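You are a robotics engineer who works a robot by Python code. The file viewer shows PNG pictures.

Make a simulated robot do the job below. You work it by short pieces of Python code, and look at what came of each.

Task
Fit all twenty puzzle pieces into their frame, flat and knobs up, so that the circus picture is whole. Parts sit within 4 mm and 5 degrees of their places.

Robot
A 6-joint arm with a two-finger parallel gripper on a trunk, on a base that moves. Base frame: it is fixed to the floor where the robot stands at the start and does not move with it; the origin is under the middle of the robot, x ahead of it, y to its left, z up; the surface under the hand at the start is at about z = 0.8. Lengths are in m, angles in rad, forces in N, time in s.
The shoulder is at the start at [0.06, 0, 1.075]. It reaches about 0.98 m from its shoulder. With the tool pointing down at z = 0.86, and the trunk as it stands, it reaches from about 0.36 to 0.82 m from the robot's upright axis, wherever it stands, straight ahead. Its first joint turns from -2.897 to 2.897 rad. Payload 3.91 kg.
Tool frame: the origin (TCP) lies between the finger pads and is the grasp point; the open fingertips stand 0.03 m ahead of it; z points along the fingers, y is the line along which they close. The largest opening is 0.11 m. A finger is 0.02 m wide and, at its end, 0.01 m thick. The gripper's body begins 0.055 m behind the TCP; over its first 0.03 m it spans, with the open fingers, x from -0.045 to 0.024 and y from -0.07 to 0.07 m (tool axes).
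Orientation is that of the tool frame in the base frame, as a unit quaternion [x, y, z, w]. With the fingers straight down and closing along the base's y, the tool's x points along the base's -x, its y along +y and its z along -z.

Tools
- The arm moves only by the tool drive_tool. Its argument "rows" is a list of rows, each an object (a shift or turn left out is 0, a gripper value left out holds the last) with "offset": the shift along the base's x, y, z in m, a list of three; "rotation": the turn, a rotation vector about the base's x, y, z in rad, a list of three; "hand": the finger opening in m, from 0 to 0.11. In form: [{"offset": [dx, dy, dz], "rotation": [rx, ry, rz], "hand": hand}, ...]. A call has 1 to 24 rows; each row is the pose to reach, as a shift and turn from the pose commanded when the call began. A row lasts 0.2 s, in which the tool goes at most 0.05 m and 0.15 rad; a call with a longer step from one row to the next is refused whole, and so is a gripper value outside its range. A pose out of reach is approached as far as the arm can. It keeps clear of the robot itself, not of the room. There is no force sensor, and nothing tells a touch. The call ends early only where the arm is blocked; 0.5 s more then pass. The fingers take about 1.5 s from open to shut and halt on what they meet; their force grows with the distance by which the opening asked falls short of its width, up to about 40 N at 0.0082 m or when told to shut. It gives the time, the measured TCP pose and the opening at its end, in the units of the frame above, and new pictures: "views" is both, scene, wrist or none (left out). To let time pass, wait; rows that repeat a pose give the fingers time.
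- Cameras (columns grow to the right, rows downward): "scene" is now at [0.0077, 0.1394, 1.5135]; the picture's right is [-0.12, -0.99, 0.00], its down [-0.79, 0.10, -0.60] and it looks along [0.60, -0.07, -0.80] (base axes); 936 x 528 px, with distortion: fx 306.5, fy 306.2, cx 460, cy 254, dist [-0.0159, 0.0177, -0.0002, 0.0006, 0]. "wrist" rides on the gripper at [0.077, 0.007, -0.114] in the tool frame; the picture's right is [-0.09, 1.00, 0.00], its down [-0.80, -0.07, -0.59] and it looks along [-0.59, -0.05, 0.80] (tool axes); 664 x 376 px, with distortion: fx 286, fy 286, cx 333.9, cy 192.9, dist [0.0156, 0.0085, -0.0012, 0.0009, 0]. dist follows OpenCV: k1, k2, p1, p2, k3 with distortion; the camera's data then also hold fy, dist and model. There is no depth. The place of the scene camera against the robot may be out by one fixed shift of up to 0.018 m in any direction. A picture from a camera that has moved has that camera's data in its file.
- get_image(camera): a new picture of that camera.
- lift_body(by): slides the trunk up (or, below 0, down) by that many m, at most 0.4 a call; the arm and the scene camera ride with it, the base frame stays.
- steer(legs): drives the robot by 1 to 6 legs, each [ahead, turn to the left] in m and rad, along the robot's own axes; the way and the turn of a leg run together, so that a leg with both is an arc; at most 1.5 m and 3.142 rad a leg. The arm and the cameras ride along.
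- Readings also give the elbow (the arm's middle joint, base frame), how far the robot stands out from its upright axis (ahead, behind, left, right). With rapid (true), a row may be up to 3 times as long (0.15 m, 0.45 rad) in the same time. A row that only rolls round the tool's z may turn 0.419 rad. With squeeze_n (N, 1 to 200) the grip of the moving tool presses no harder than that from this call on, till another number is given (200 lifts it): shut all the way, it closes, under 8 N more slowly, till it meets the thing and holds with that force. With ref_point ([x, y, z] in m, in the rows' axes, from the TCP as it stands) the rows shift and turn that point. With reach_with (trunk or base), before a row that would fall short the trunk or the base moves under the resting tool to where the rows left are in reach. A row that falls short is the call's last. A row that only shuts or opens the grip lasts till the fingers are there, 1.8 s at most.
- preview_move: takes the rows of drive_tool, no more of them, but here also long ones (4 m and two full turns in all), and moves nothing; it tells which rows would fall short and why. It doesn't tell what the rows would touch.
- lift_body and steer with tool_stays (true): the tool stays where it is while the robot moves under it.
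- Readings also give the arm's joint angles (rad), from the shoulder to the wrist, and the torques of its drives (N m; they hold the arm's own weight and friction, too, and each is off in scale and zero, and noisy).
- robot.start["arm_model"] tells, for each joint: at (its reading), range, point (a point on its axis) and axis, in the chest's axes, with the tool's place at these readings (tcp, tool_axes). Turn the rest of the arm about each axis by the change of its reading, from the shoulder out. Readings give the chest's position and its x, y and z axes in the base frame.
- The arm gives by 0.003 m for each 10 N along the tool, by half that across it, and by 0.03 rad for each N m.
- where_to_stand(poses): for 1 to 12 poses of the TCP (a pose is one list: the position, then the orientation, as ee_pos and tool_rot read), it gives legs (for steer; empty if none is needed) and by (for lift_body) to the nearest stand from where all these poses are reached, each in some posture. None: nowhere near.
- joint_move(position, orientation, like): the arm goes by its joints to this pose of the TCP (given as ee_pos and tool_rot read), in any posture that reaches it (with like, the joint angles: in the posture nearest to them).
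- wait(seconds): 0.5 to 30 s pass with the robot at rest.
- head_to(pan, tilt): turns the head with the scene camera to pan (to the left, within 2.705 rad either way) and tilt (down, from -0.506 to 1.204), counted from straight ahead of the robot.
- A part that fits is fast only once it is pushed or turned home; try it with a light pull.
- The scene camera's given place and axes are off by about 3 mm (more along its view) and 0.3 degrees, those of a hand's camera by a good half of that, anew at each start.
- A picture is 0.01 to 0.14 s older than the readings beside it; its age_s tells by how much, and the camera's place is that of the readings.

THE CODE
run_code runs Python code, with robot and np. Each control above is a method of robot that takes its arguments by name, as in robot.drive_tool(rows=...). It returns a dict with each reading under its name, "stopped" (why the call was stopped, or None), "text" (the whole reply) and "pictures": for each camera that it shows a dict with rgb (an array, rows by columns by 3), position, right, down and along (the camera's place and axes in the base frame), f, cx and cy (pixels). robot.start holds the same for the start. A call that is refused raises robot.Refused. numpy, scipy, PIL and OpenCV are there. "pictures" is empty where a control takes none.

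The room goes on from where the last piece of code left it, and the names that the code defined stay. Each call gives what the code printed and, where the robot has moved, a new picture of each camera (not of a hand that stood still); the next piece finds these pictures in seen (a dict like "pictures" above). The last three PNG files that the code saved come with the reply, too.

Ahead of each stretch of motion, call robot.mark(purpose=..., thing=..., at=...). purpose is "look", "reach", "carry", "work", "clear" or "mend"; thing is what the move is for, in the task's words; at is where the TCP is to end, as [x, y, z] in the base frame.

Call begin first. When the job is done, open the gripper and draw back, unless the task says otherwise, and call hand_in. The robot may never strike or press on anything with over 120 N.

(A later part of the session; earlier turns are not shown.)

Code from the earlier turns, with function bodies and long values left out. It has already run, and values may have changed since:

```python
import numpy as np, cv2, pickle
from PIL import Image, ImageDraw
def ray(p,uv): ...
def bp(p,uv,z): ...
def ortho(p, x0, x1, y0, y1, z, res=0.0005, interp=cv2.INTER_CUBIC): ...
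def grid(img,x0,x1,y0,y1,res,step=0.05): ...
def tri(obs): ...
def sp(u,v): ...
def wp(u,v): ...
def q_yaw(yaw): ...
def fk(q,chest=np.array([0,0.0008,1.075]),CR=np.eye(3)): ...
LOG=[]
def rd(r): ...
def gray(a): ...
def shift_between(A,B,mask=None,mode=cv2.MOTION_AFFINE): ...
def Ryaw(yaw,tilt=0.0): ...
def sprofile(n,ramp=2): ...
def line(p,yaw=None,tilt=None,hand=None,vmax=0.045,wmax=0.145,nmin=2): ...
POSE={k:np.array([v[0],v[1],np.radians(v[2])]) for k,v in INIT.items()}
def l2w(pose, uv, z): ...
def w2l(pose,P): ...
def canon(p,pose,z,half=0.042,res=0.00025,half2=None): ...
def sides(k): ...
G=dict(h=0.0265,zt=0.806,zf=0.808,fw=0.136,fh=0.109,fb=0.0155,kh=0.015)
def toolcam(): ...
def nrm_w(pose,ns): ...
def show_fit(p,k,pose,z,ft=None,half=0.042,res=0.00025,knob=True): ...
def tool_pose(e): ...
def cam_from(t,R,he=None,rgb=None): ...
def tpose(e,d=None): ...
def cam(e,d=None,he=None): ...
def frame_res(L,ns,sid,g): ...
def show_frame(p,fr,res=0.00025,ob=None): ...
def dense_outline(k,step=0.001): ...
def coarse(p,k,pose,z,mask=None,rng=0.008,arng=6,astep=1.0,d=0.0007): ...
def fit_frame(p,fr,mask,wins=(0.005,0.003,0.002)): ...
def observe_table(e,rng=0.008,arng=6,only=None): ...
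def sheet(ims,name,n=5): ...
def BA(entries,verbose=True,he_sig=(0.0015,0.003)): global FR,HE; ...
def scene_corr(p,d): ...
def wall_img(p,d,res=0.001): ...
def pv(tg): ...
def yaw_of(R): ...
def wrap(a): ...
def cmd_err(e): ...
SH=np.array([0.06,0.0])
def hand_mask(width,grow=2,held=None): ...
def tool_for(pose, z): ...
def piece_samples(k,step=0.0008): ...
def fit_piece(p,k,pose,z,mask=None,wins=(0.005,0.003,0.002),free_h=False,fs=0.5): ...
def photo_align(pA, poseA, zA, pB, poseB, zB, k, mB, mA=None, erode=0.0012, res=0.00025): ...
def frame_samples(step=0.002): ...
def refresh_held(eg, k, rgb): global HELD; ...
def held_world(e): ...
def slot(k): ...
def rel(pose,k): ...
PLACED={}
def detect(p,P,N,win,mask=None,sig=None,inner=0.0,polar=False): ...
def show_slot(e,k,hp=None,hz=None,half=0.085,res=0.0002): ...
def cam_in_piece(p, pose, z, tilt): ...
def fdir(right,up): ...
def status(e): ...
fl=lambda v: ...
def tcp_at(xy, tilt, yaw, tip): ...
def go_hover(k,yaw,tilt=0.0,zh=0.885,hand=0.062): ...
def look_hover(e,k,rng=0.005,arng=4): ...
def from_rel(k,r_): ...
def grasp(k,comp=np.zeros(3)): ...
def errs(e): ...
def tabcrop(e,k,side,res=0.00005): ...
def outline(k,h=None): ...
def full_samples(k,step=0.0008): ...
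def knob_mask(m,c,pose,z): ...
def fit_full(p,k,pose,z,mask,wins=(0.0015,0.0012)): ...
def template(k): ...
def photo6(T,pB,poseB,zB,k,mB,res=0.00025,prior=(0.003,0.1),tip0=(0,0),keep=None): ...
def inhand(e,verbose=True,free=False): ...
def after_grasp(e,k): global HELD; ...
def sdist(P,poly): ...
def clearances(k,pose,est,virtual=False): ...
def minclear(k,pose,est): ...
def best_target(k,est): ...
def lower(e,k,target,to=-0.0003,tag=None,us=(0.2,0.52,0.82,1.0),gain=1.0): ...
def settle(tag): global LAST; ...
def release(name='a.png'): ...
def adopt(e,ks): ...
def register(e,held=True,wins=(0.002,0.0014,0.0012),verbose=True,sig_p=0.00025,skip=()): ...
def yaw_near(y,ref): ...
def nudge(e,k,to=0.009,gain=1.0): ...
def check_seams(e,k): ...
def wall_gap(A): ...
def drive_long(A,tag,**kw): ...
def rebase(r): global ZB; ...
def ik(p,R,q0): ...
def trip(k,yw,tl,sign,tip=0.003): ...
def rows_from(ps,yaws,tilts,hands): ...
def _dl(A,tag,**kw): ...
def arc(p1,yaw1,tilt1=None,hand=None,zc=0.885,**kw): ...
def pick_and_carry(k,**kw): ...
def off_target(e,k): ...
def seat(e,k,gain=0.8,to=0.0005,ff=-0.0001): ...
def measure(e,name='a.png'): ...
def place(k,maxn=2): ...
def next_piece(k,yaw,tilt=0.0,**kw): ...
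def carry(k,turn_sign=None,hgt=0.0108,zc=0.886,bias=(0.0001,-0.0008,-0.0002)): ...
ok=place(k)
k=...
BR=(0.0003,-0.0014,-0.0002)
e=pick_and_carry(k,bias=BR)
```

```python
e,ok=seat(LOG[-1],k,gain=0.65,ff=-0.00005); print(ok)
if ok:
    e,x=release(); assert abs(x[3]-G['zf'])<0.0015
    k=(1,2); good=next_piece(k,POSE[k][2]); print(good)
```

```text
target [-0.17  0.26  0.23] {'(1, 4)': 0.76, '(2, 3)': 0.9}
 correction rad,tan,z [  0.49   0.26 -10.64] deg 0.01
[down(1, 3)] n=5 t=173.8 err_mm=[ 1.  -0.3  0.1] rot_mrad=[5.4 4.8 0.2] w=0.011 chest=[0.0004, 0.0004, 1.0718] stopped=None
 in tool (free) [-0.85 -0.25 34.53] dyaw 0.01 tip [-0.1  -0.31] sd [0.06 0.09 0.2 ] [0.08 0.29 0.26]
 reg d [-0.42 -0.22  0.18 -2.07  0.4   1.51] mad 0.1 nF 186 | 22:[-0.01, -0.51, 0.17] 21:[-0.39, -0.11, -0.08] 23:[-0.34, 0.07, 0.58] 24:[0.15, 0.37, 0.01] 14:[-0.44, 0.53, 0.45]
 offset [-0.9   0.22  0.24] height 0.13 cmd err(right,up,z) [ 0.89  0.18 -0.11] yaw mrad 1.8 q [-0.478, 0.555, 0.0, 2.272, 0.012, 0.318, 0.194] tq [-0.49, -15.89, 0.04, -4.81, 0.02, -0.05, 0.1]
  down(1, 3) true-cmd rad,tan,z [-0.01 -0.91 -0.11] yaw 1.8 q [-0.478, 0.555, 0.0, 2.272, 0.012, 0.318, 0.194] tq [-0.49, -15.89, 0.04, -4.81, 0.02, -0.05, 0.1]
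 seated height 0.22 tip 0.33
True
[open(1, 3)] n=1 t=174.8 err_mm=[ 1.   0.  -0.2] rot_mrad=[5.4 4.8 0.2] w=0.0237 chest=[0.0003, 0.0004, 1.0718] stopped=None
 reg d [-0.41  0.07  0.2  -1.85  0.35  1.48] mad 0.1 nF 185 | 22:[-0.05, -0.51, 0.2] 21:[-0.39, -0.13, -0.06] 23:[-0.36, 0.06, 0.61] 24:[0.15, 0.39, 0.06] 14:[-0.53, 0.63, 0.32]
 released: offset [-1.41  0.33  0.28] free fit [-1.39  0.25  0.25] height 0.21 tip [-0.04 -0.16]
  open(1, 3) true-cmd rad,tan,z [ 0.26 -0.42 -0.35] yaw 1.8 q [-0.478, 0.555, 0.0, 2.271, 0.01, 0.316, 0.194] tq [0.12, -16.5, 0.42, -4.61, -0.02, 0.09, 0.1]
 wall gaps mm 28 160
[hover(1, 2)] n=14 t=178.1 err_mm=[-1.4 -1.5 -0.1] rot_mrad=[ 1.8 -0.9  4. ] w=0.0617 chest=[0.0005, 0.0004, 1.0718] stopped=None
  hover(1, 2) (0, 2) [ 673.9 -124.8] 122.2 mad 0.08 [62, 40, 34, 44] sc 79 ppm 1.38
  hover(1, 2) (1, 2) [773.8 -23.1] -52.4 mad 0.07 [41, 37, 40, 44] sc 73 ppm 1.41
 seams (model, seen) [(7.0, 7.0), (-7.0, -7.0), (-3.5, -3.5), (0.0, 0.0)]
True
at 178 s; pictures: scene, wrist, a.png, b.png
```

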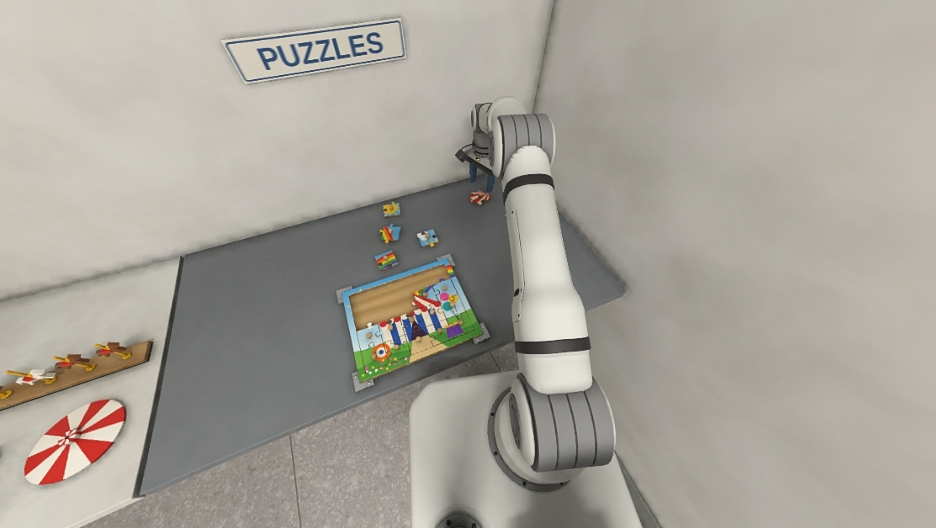

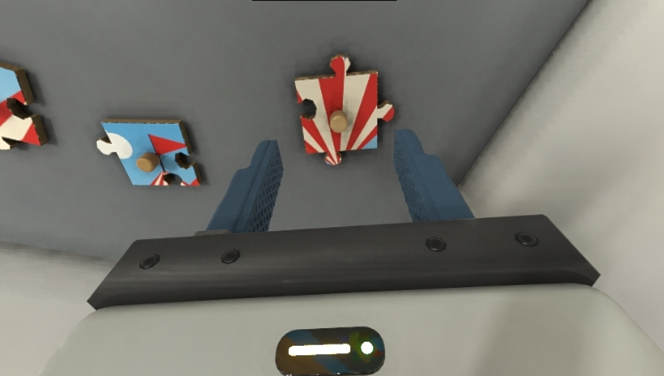

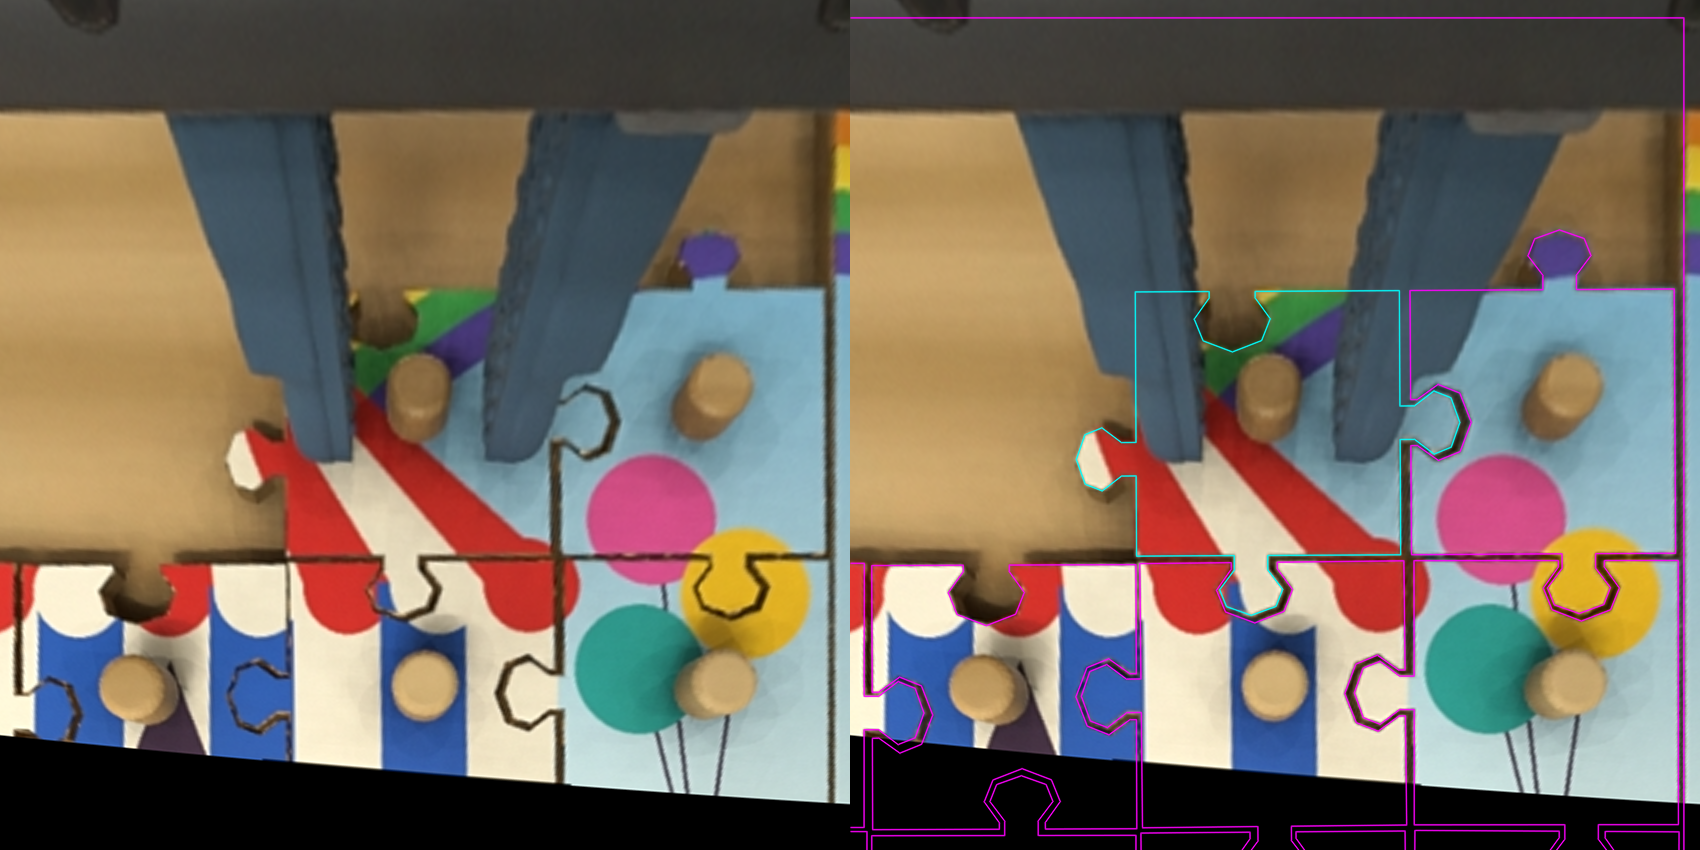

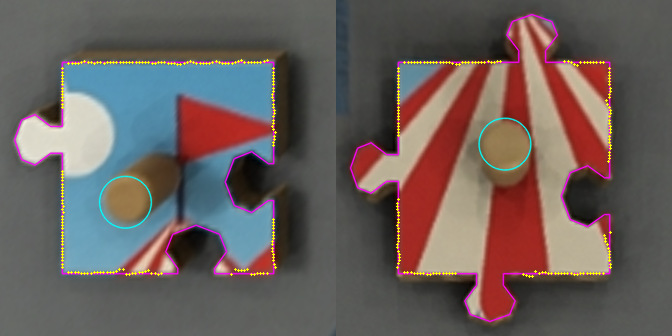

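```python
def seat2(k,to=0.0005,gain=0.85,adj=(0,0)):
    e=LOG[-1]; est=e['reg']['est']; tg=best_target(k,est); print(' target',np.round(rel(tg,k),2),minclear(k,tg,est))
    rad=(tg[:2]-SH)/np.linalg.norm(tg[:2]-SH); tan=np.array([-rad[1],rad[0]])
    ce=cmd_err(e)[0][:2]; r0,t0=ce@rad*1e3,ce@tan*1e3
    dr=0.16+0.6*(r0+0.05)-r0; dt=-0.95+0.5*(t0+1.1)-t0
    print(' expected drift rad,tan',round(dr,2),round(dt,2))
    tg=tg-np.r_[(rad*dr+tan*dt)*1e-3,0]+np.r_[fdir(*adj)[:2]*1e-3 if any(adj) else np.zeros(2),0]
    PLACED.update({kk:est[kk] for kk in e['reg']['ks']})
    e=lower(e,k,tg,to=to,us=(0.08,0.24,0.52,0.82,1.0),gain=gain)
    x=inhand(e,free=True); register(e,sig_p=0.0004); hp,hz=status(e); errs(e)
    tip=np.degrees(np.linalg.norm(x[4:])); h2=hz-G['zf']+(x[3]-HELD['z'])*0.5
    print(' seated height',round(h2*1e3,2),'tip',round(tip,2))
    PLACED.update({kk:e['reg']['est'][kk] for kk in e['reg']['ks']})
    Image.fromarray(show_slot(e,k,hp)).save('a.png')
    return (h2<0.0026 and h2+0.03*np.radians(tip)<0.0042)
adopt(LOG[-1],[(0,2)]) if False else POSE.__setitem__((0,2),LOG[-1]['obs'][('T',(0,2))]['pose'].copy())
e=pick_and_carry(k,bias=BR); print(off_target(e,k))
```

```text
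[grasp(1, 2)] n=6 t=180.7 err_mm=[-0.6 -0.1 -1.3] rot_mrad=[0.9 1.8 4. ] w=0.0104 chest=[0.0004, 0.0004, 1.0718] stopped=None
 in tool (free) [ 0.91 -0.12 32.61] dyaw -0.01 tip [ 0.13 -0.24] sd [0.07 0.1  0.2 ] [0.06 0.26 0.24]
 in tool [ 0.94 -0.12 32.59] dyaw -0.01 tip [ 0.06 -0.09] sd [0.06 0.09 0.18] [0.05 0.17 0.17]
 grasp: width 0.0104 moved [-0.78 -0.12] 0.07 z-zt -0.15
  grasp(1, 2) true-cmd rad,tan,z [-0.07 -0.8  -1.36] yaw 2.0 q [0.033, 1.136, 0.0, 0.981, 0.002, 1.026, 0.88] tq [-0.27, -28.18, 0.26, -8.38, -0.01, 0.04, 0.06]
 wall gaps mm 28 159
[over(1, 2)] n=17 t=184.5 err_mm=[ 0.5 -0.4  0.4] rot_mrad=[ 2.3 -1.7 -0.2] w=0.0104 chest=[0.0004, 0.0007, 1.0718] stopped=None
[rest(1, 2)] t=185.0 err_mm=[ 0.5 -0.7  0.6] rot_mrad=[ 2.3 -1.7 -0.2]
 in tool (free) [ 0.83 -0.13 32.71] dyaw -0.0 tip [ 0.09 -0.14] sd [0.07 0.09 0.17] [0.04 0.23 0.19]
 reg d [ 0.32  0.04 -0.02 -0.9  -0.47  1.09] mad 0.09 nF 252 | 22:[-0.01, -0.54, 0.13] 21:[-0.4, -0.08, -0.06] 23:[-0.33, 0.06, 0.62] 20:[-0.58, -0.7, 0.26] 24:[0.15, 0.38, 0.05] 14:[-0.53, 0.61, 0.34] 13:[-1.34, 0.38, 0.18]
 offset [-0.74 -0.3   0.1 ] height 11.45 cmd err(right,up,z) [1.2  0.37 0.5 ] yaw mrad -0.2 q [-0.607, 0.548, 0.0, 2.229, 0.005, 0.363, 0.332] tq [-0.2, -17.1, 0.36, -4.73, 0.01, 0.06, 0.08]
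 clearance {'(1, 3)': 0.43, '(2, 2)': 0.53}
(np.float64(0.2945450507241189), np.float64(0.025980975168939935), 0.43, 0.4)
at 185 s; pictures: scene, wrist, a.png
```

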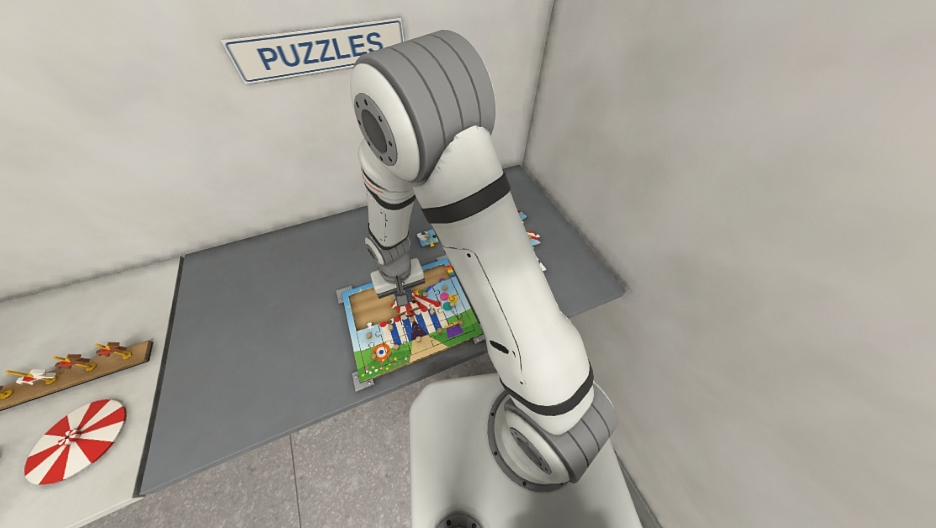

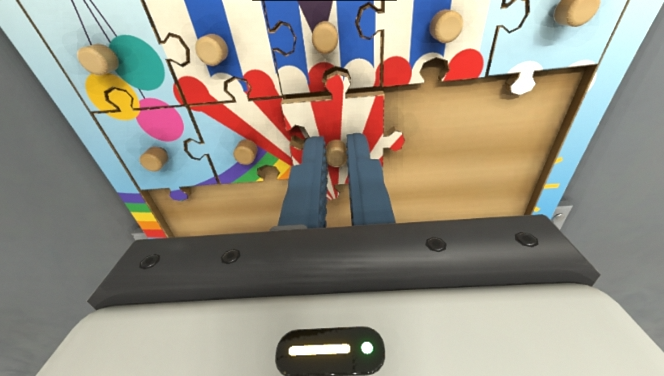

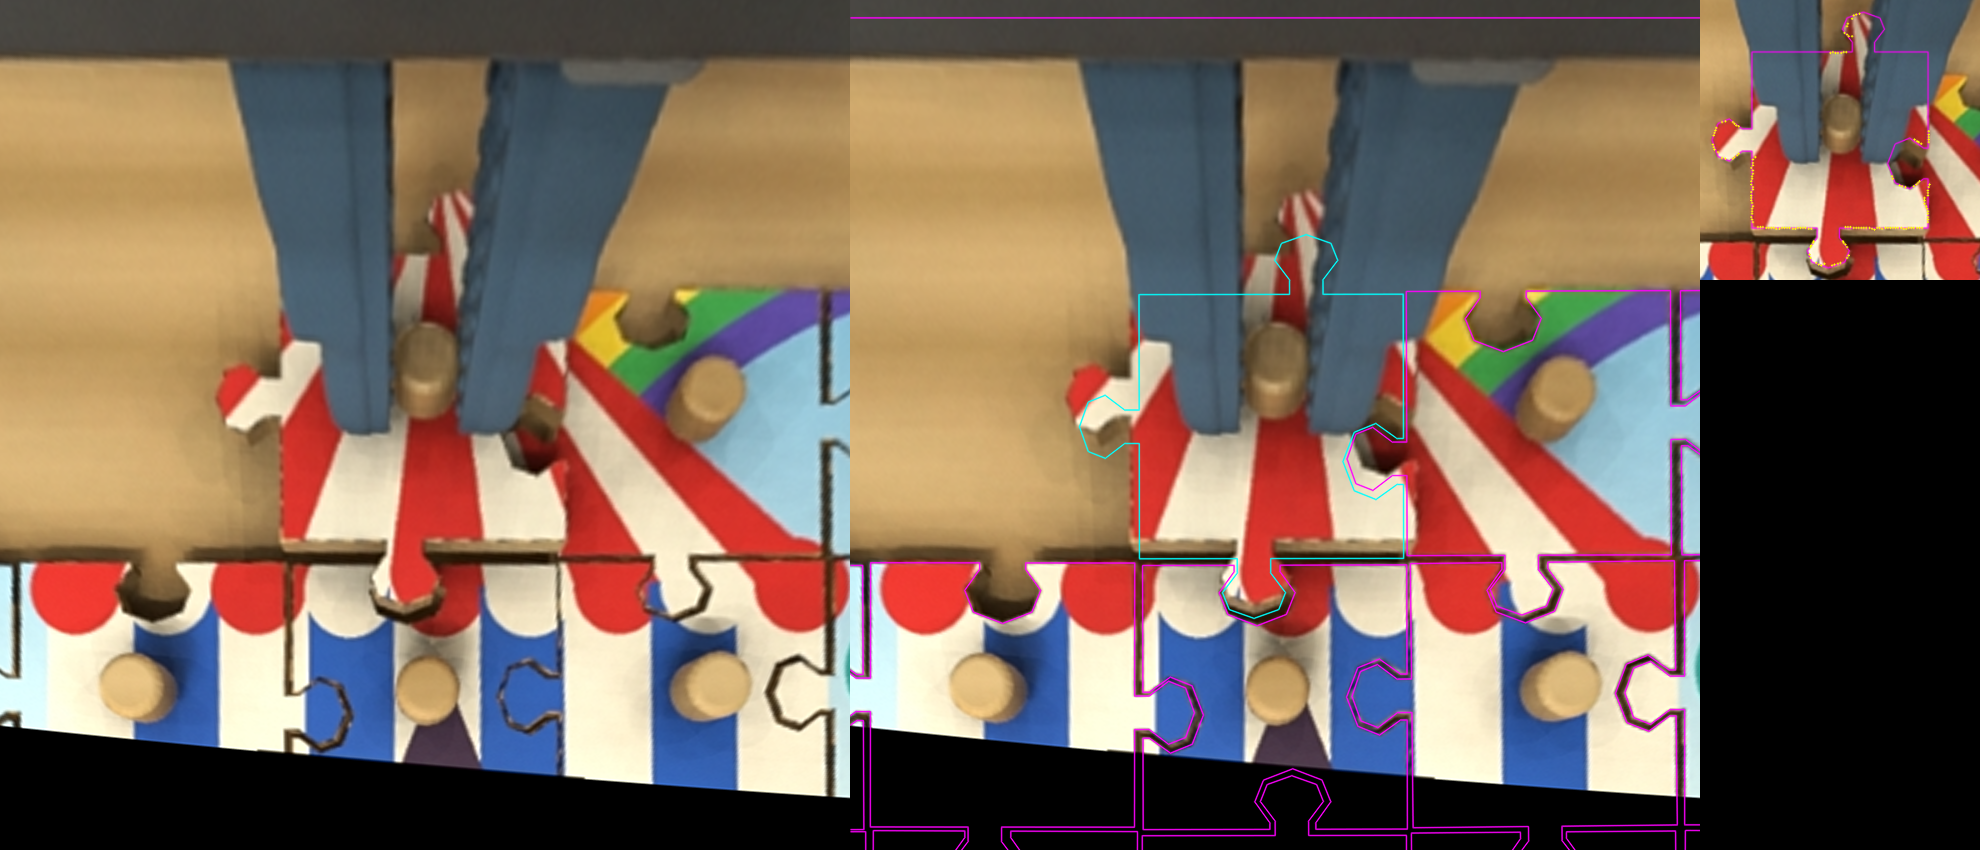

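```python
ok=seat2(k); print(ok)
if ok:
    e,x=release(); assert abs(x[3]-G['zf'])<0.0015
    k=(1,1); good=next_piece(k,POSE[k][2]); print(good)
```

```text
target [-0.61 -0.03  0.15] {'(1, 3)': 0.4, '(2, 2)': 0.51}
 expected drift rad,tan 0.21 0.23
 correction rad,tan,z [ -0.    -0.37 -10.95] deg 0.04
[down(1, 2)] n=5 t=186.2 err_mm=[1.2 0.3 0.5] rot_mrad=[ 2.3 -1.7 -1. ] w=0.0104 chest=[0.0003, 0.0004, 1.0718] stopped=None
 in tool (free) [ 1.2  -0.14 32.29] dyaw 0.1 tip [ 0.16 -0.05] sd [0.07 0.09 0.17] [0.05 0.23 0.19]
 reg d [-0.11 -0.54 -0.09 -1.31  0.    0.82] mad 0.09 nF 221 | 22:[-0.32, -0.36, 0.36] 21:[-0.32, -0.09, -0.02] 23:[-0.38, 0.03, 0.63] 20:[-0.5, -0.75, 0.32] 24:[0.1, 0.38, 0.03] 14:[-0.5, 0.61, 0.29] 13:[-1.17, 0.36, 0.08]
 offset [-1.27  0.28  0.1 ] height 0.13 cmd err(right,up,z) [0.32 0.79 0.13] yaw mrad -1.0 q [-0.609, 0.578, 0.0, 2.224, 0.005, 0.337, 0.333] tq [-0.41, -16.48, 0.14, -5.07, -0.02, -0.03, 0.06]
  down(1, 2) true-cmd rad,tan,z [ 0.63 -0.57  0.13] yaw -1.0 q [-0.609, 0.578, 0.0, 2.224, 0.005, 0.337, 0.333] tq [-0.41, -16.48, 0.14, -5.07, -0.02, -0.03, 0.06]
 seated height 0.3 tip 0.17
True
[open(1, 2)] n=1 t=186.8 err_mm=[1.3 0.4 0.3] rot_mrad=[ 2.3 -1.7 -1. ] w=0.0238 chest=[0.0003, 0.0004, 1.0718] stopped=None
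 reg d [-0.16 -0.29 -0.1  -1.14 -0.22  1.02] mad 0.09 nF 219 | 22:[-0.42, -0.28, 0.58] 21:[-0.28, -0.09, -0.02] 23:[-0.37, 0.03, 0.6] 20:[-0.47, -0.74, 0.29] 24:[0.09, 0.34, -0.01] 14:[-0.51, 0.59, 0.3] 13:[-1.13, 0.35, 0.07]
 released: offset [-1.49  0.2   0.23] free fit [-1.5   0.04  0.25] height 0.3 tip [ 0.14 -0.23]
  open(1, 2) true-cmd rad,tan,z [ 0.87 -0.3  -0.11] yaw -0.5 q [-0.609, 0.579, 0.0, 2.224, 0.005, 0.337, 0.333] tq [-0.11, -17.08, -0.02, -4.73, 0.04, 0.01, 0.11]
[hover(1, 1)] n=14 t=190.2 err_mm=[-0.4 -0.4  0.8] rot_mrad=[ 3.6  4.8 -1.9] w=0.0617 chest=[0.0003, 0.0004, 1.0718] stopped=None
  hover(1, 1) (0, 2) [ 673.6 -124.8] 122.4 mad 0.1 [63, 41, 41, 44] sc 78 ppm 1.4
  hover(1, 1) (1, 0) [ 473.  -129.5] 108.8 mad 0.06 [12, 12, 42, 63] sc 80 ppm 1.39
  hover(1, 1) (1, 1) [ 571.7 -141. ] 105.7 mad 0.09 [43, 41, 41, 44] sc 82 ppm 1.47
 seams (model, seen) [(-3.5, -3.5), (0.0, 0.0), (0.0, 0.0), (7.0, 7.0)]
True
at 190 s; pictures: scene, wrist, a.png, b.png
```

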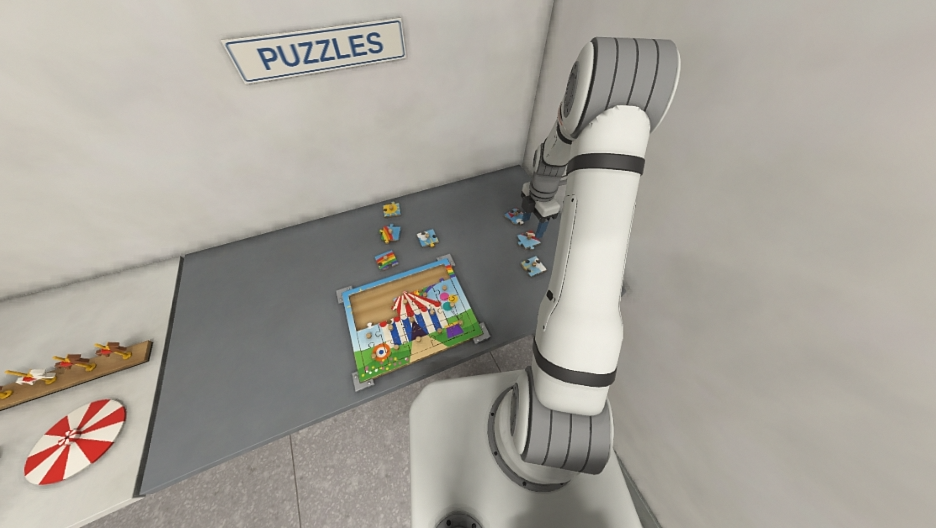

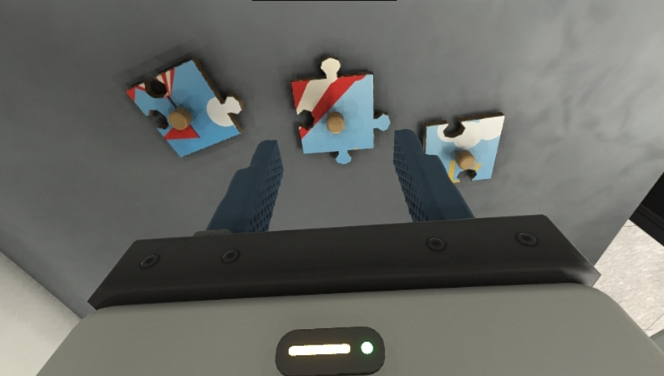

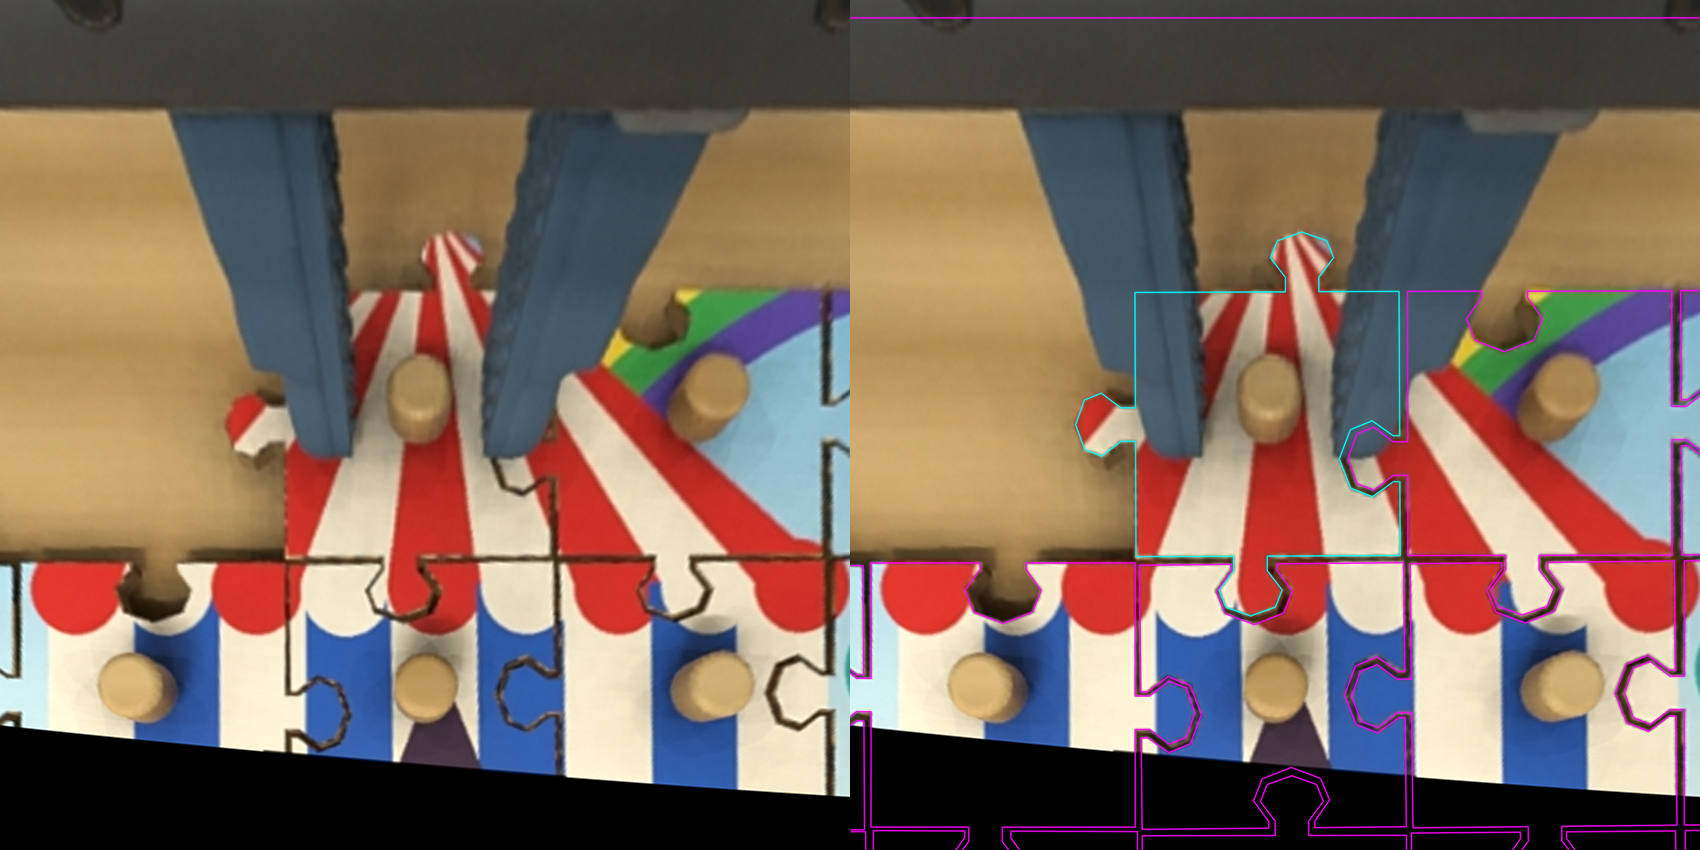

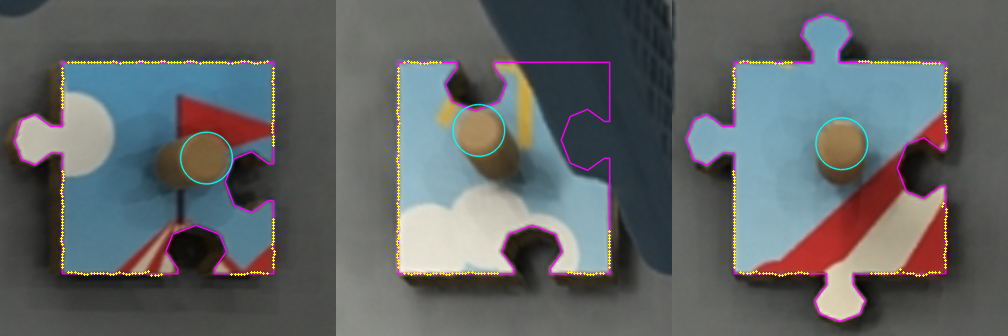

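```python
def seat2(k,to=0.0005,gain=0.85,adj=(0,0),teq=-0.7):
    e=LOG[-1]; est=e['reg']['est']; tg=best_target(k,est); print(' target',np.round(rel(tg,k),2),minclear(k,tg,est))
    rad=(tg[:2]-SH)/np.linalg.norm(tg[:2]-SH); tan=np.array([-rad[1],rad[0]])
    ce=cmd_err(e)[0][:2]; r0,t0=ce@rad*1e3,ce@tan*1e3
    dr=0.2+0.6*(r0+0.05)-r0; dt=teq+0.45*(t0+1.1)-t0
    print(' expected drift rad,tan',round(dr,2),round(dt,2))
    tg=tg-np.r_[(rad*dr+tan*dt)*1e-3,0]+np.r_[fdir(*adj)[:2],0]
    PLACED.update({kk:est[kk] for kk in e['reg']['ks']})
    e=lower(e,k,tg,to=to,us=(0.08,0.24,0.52,0.82,1.0),gain=gain)
    x=inhand(e,free=True); register(e,sig_p=0.0004); hp,hz=status(e); errs(e)
    tip=np.degrees(np.linalg.norm(x[4:])); h2=hz-G['zf']+(x[3]-HELD['z'])*0.5
    print(' seated height',round(h2*1e3,2),'tip',round(tip,2))
    PLACED.update({kk:e['reg']['est'][kk] for kk in e['reg']['ks']})
    Image.fromarray(show_slot(e,k,hp)).save('a.png')
    return (h2<0.0026 and h2+0.03*np.radians(tip)<0.0042)
BR=(0.0003,-0.0012,-0.0002)
e=pick_and_carry(k,bias=BR); print(off_target(e,k))
```

```text
[grasp(1, 1)] n=6 t=192.9 err_mm=[ 0.2 -1.4 -0.1] rot_mrad=[ 4.   2.  -3.2] w=0.0109 chest=[0.0004, 0.0004, 1.0718] stopped=None
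 in tool (free) [-1.82 -0.13 33.86] dyaw 0.04 tip [-0.21 -0.02] sd [0.04 0.13 0.26] [0.17 0.32 0.49]
 in tool [-1.8  -0.13 33.82] dyaw -0.0 tip [-0.03 -0.  ] sd [0.04 0.11 0.22] [0.13 0.19 0.21]
 grasp: width 0.0109 moved [-0.35 -0.09] -0.08 z-zt 0.02
  grasp(1, 1) true-cmd rad,tan,z [ 0.6  -1.95  0.03] yaw -2.4 q [0.272, 0.752, 0.0, 1.819, 0.007, 0.572, -2.119] tq [-0.15, -22.05, 0.21, -6.54, 0.01, 0.02, 0.05]
[over(1, 1)] n=18 t=196.8 err_mm=[0.7 0.2 0.6] rot_mrad=[-0.5  4.   3.1] w=0.0109 chest=[0.0004, 0.0005, 1.0718] stopped=None
[rest(1, 1)] t=197.3 err_mm=[0.5 0.1 1. ] rot_mrad=[1.4 4.2 3.1]
 in tool (free) [-2.01 -0.2  33.85] dyaw 0.1 tip [-0.01 -0.02] sd [0.04 0.11 0.22] [0.15 0.3  0.44]
 reg d [ 0.5   0.44 -0.26 -1.03 -0.8  -0.44] mad 0.09 nF 224 | 22:[-0.37, -0.25, 0.62] 21:[-0.28, -0.12, -0.0] 23:[-0.29, 0.03, 0.63] 20:[-0.51, -0.78, 0.21] 24:[0.15, 0.33, 0.01] 14:[-0.55, 0.58, 0.33] 13:[-1.13, 0.35, 0.13] 12:[-1.43, 0.08, 0.25]
 offset [-1.35 -0.05  0.24] height 11.62 cmd err(right,up,z) [0.32 0.86 0.65] yaw mrad 2.2 q [-0.73, 0.571, 0.0, 2.166, 0.005, 0.407, 0.456] tq [-0.09, -18.18, 0.33, -5.46, 0.0, 0.1, 0.03]
 clearance {'(1, 2)': 1.04, '(2, 1)': 0.28}
(np.float64(0.6463173020701451), np.float64(0.09690093679513012), 0.28, 0.44)
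at 197 s; pictures: scene, wrist, a.png
```

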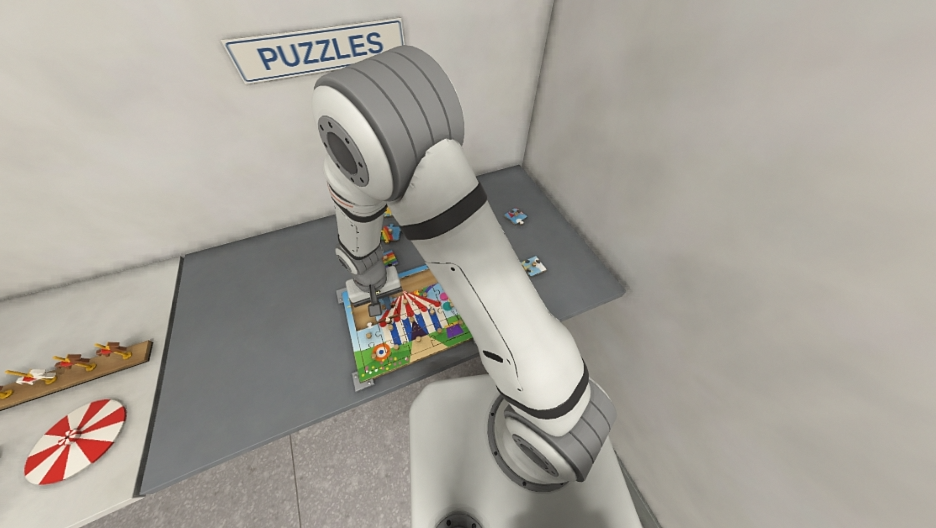

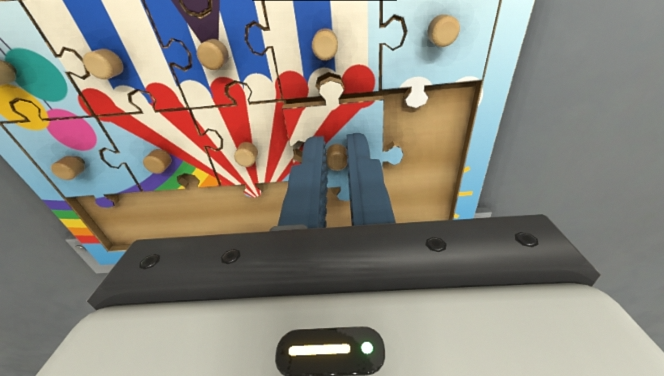

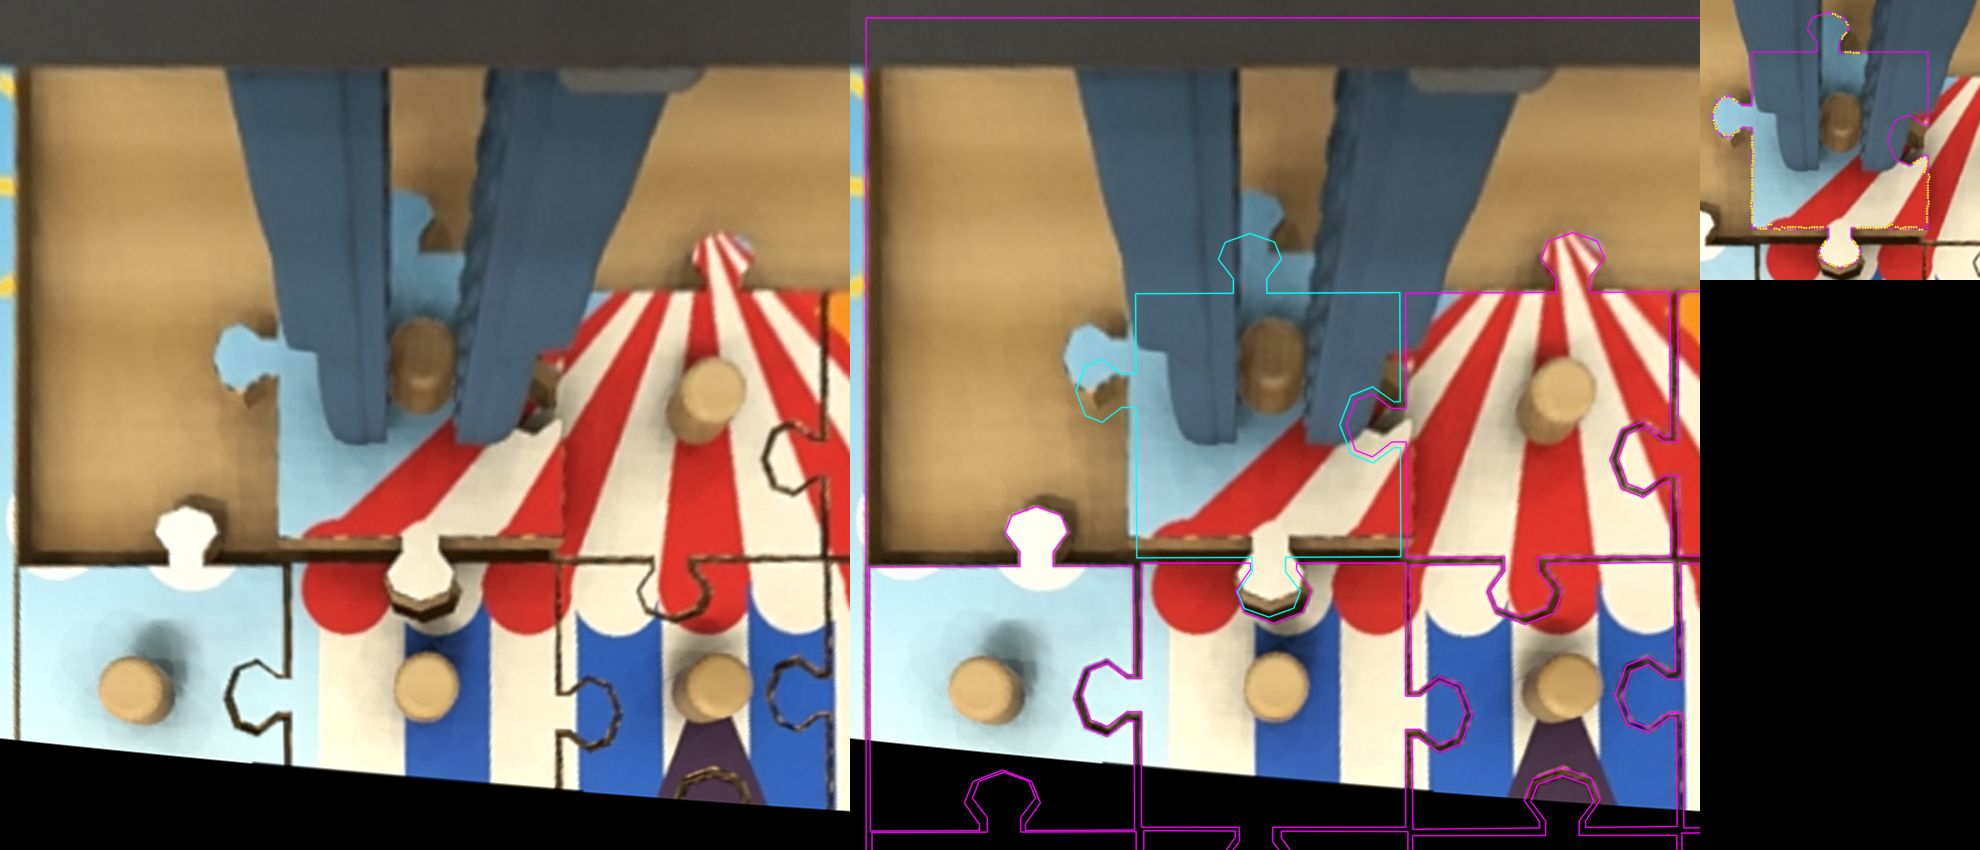

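```python
ok=seat2(k); print(ok)
```

```text
target [-0.7  -0.    0.05] {'(1, 2)': 0.44, '(2, 1)': 0.79}
 expected drift rad,tan -0.02 0.16
 correction rad,tan,z [ -0.18  -0.64 -11.12] deg -0.16
[down(1, 1)] n=5 t=198.6 err_mm=[ 1.6 -0.5 -0.2] rot_mrad=[1.5 4.2 5.8] w=0.0109 chest=[0.0002, 0.0004, 1.0718] stopped=None
 in tool (free) [-1.98 -0.2  33.94] dyaw -0.12 tip [ 0.13 -0.21] sd [0.04 0.11 0.22] [0.15 0.3  0.44]
 reg d [ 0.01  0.02  0.95 -1.55 -0.15  0.59] mad 0.1 nF 201 | 22:[-0.37, -0.23, 0.71] 21:[-0.28, -0.15, -0.0] 23:[-0.32, 0.01, 0.57] 20:[-0.48, -0.77, 0.24] 24:[0.11, 0.38, 0.1] 14:[-0.56, 0.59, 0.37] 13:[-1.13, 0.32, 0.13] 12:[-1.16, 0.05, 0.25]
 offset [-0.58 -0.16  0.26] height 0.53 cmd err(right,up,z) [0.43 0.64 0.68] yaw mrad 5.4 q [-0.728, 0.599, 0.0, 2.166, 0.005, 0.379, 0.452] tq [0.18, -18.1, -0.04, -5.21, 0.07, -0.06, 0.0]
  down(1, 1) true-cmd rad,tan,z [ 0.38 -0.67  0.68] yaw 5.4 q [-0.728, 0.599, 0.0, 2.166, 0.005, 0.379, 0.452] tq [0.18, -18.1, -0.04, -5.21, 0.07, -0.06, 0.0]
 seated height 0.47 tip 0.24
True
at 199 s; pictures: scene, wrist, a.png
```

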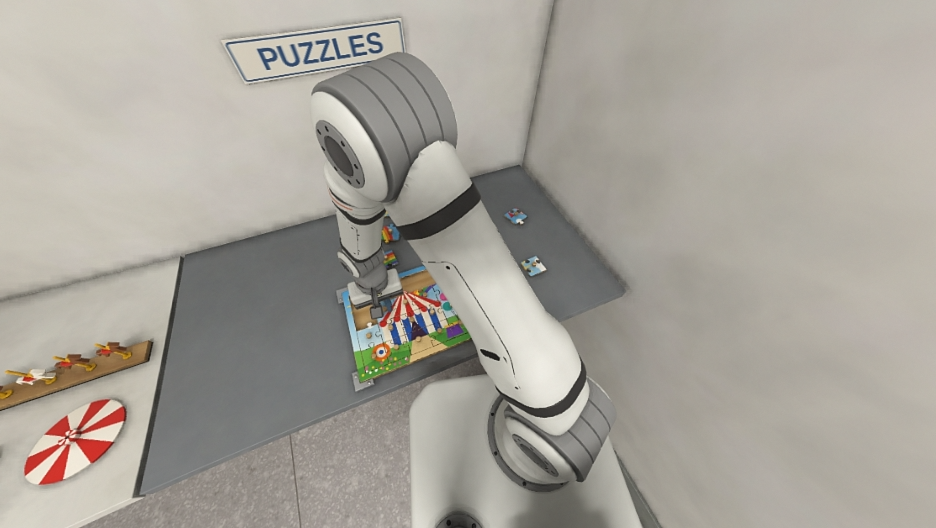

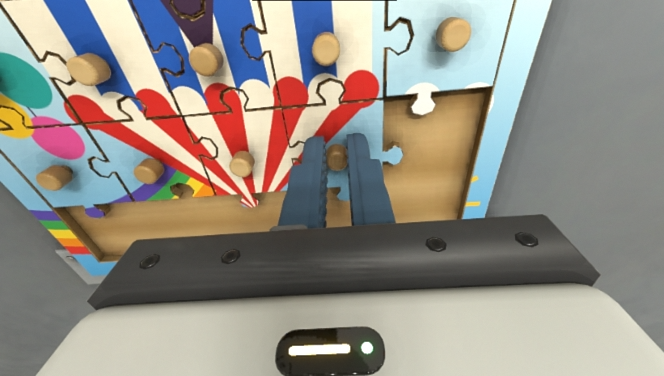

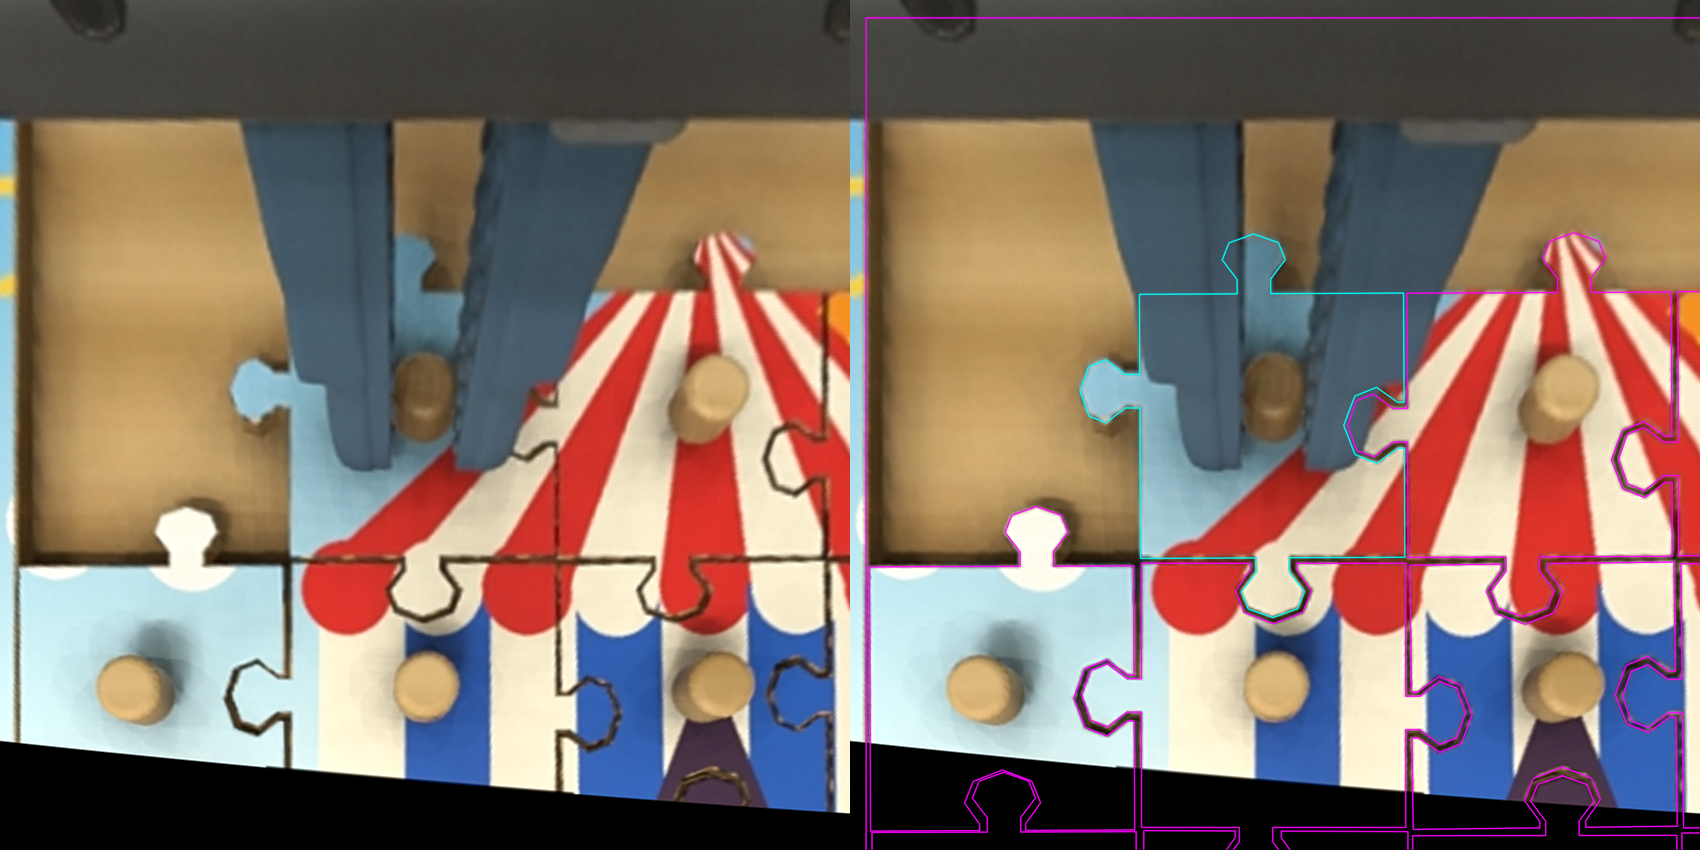

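```python
e,x=release(); assert abs(x[3]-G['zf'])<0.0015
k=(1,0); good=next_piece(k,POSE[k][2]); print(good)
```

```text
[open(1, 1)] n=1 t=199.2 err_mm=[ 1.7 -0.5 -0.6] rot_mrad=[-0.5  4.  -2.1] w=0.0239 chest=[0.0003, 0.0004, 1.0718] stopped=None
 reg d [-0.53 -0.07  0.62 -0.96 -0.34  0.84] mad 0.09 nF 201 | 22:[-0.4, -0.21, 0.72] 21:[-0.32, -0.15, 0.03] 23:[-0.3, 0.03, 0.63] 20:[-0.5, -0.76, 0.25] 24:[0.11, 0.41, 0.16] 14:[-0.54, 0.58, 0.37] 13:[-1.14, 0.34, 0.14] 12:[-1.18, 0.04, 0.19]
 released: offset [-0.61  0.01 -0.22] free fit [-0.59  0.12 -0.24] height -0.24 tip [ 0.24 -0.2 ]
  open(1, 1) true-cmd rad,tan,z [ 0.53 -0.66 -0.22] yaw -3.3 q [-0.728, 0.599, 0.0, 2.166, 0.005, 0.379, 0.461] tq [0.16, -17.48, 0.68, -5.35, 0.02, -0.05, 0.04]
[hover(1, 0)] n=14 t=202.5 err_mm=[ 2.8 -2.7  1. ] rot_mrad=[-0.  -0.   1.5] w=0.0619 chest=[0.0003, 0.0002, 1.0718] stopped=None
  hover(1, 0) (0, 2) [ 673.9 -124.5] 122.5 mad 0.1 [63, 10, 0, 29] sc 77 ppm 2.07
  hover(1, 0) (1, 0) [ 473.6 -129.1] 108.8 mad 0.08 [42, 42, 42, 63] sc 84 ppm 1.44
 seams (model, seen) [(-7.0, -7.0), (7.0, 7.0), (7.0, 7.0)]
True
at 202 s; pictures: scene, wrist, a.png, b.png
```

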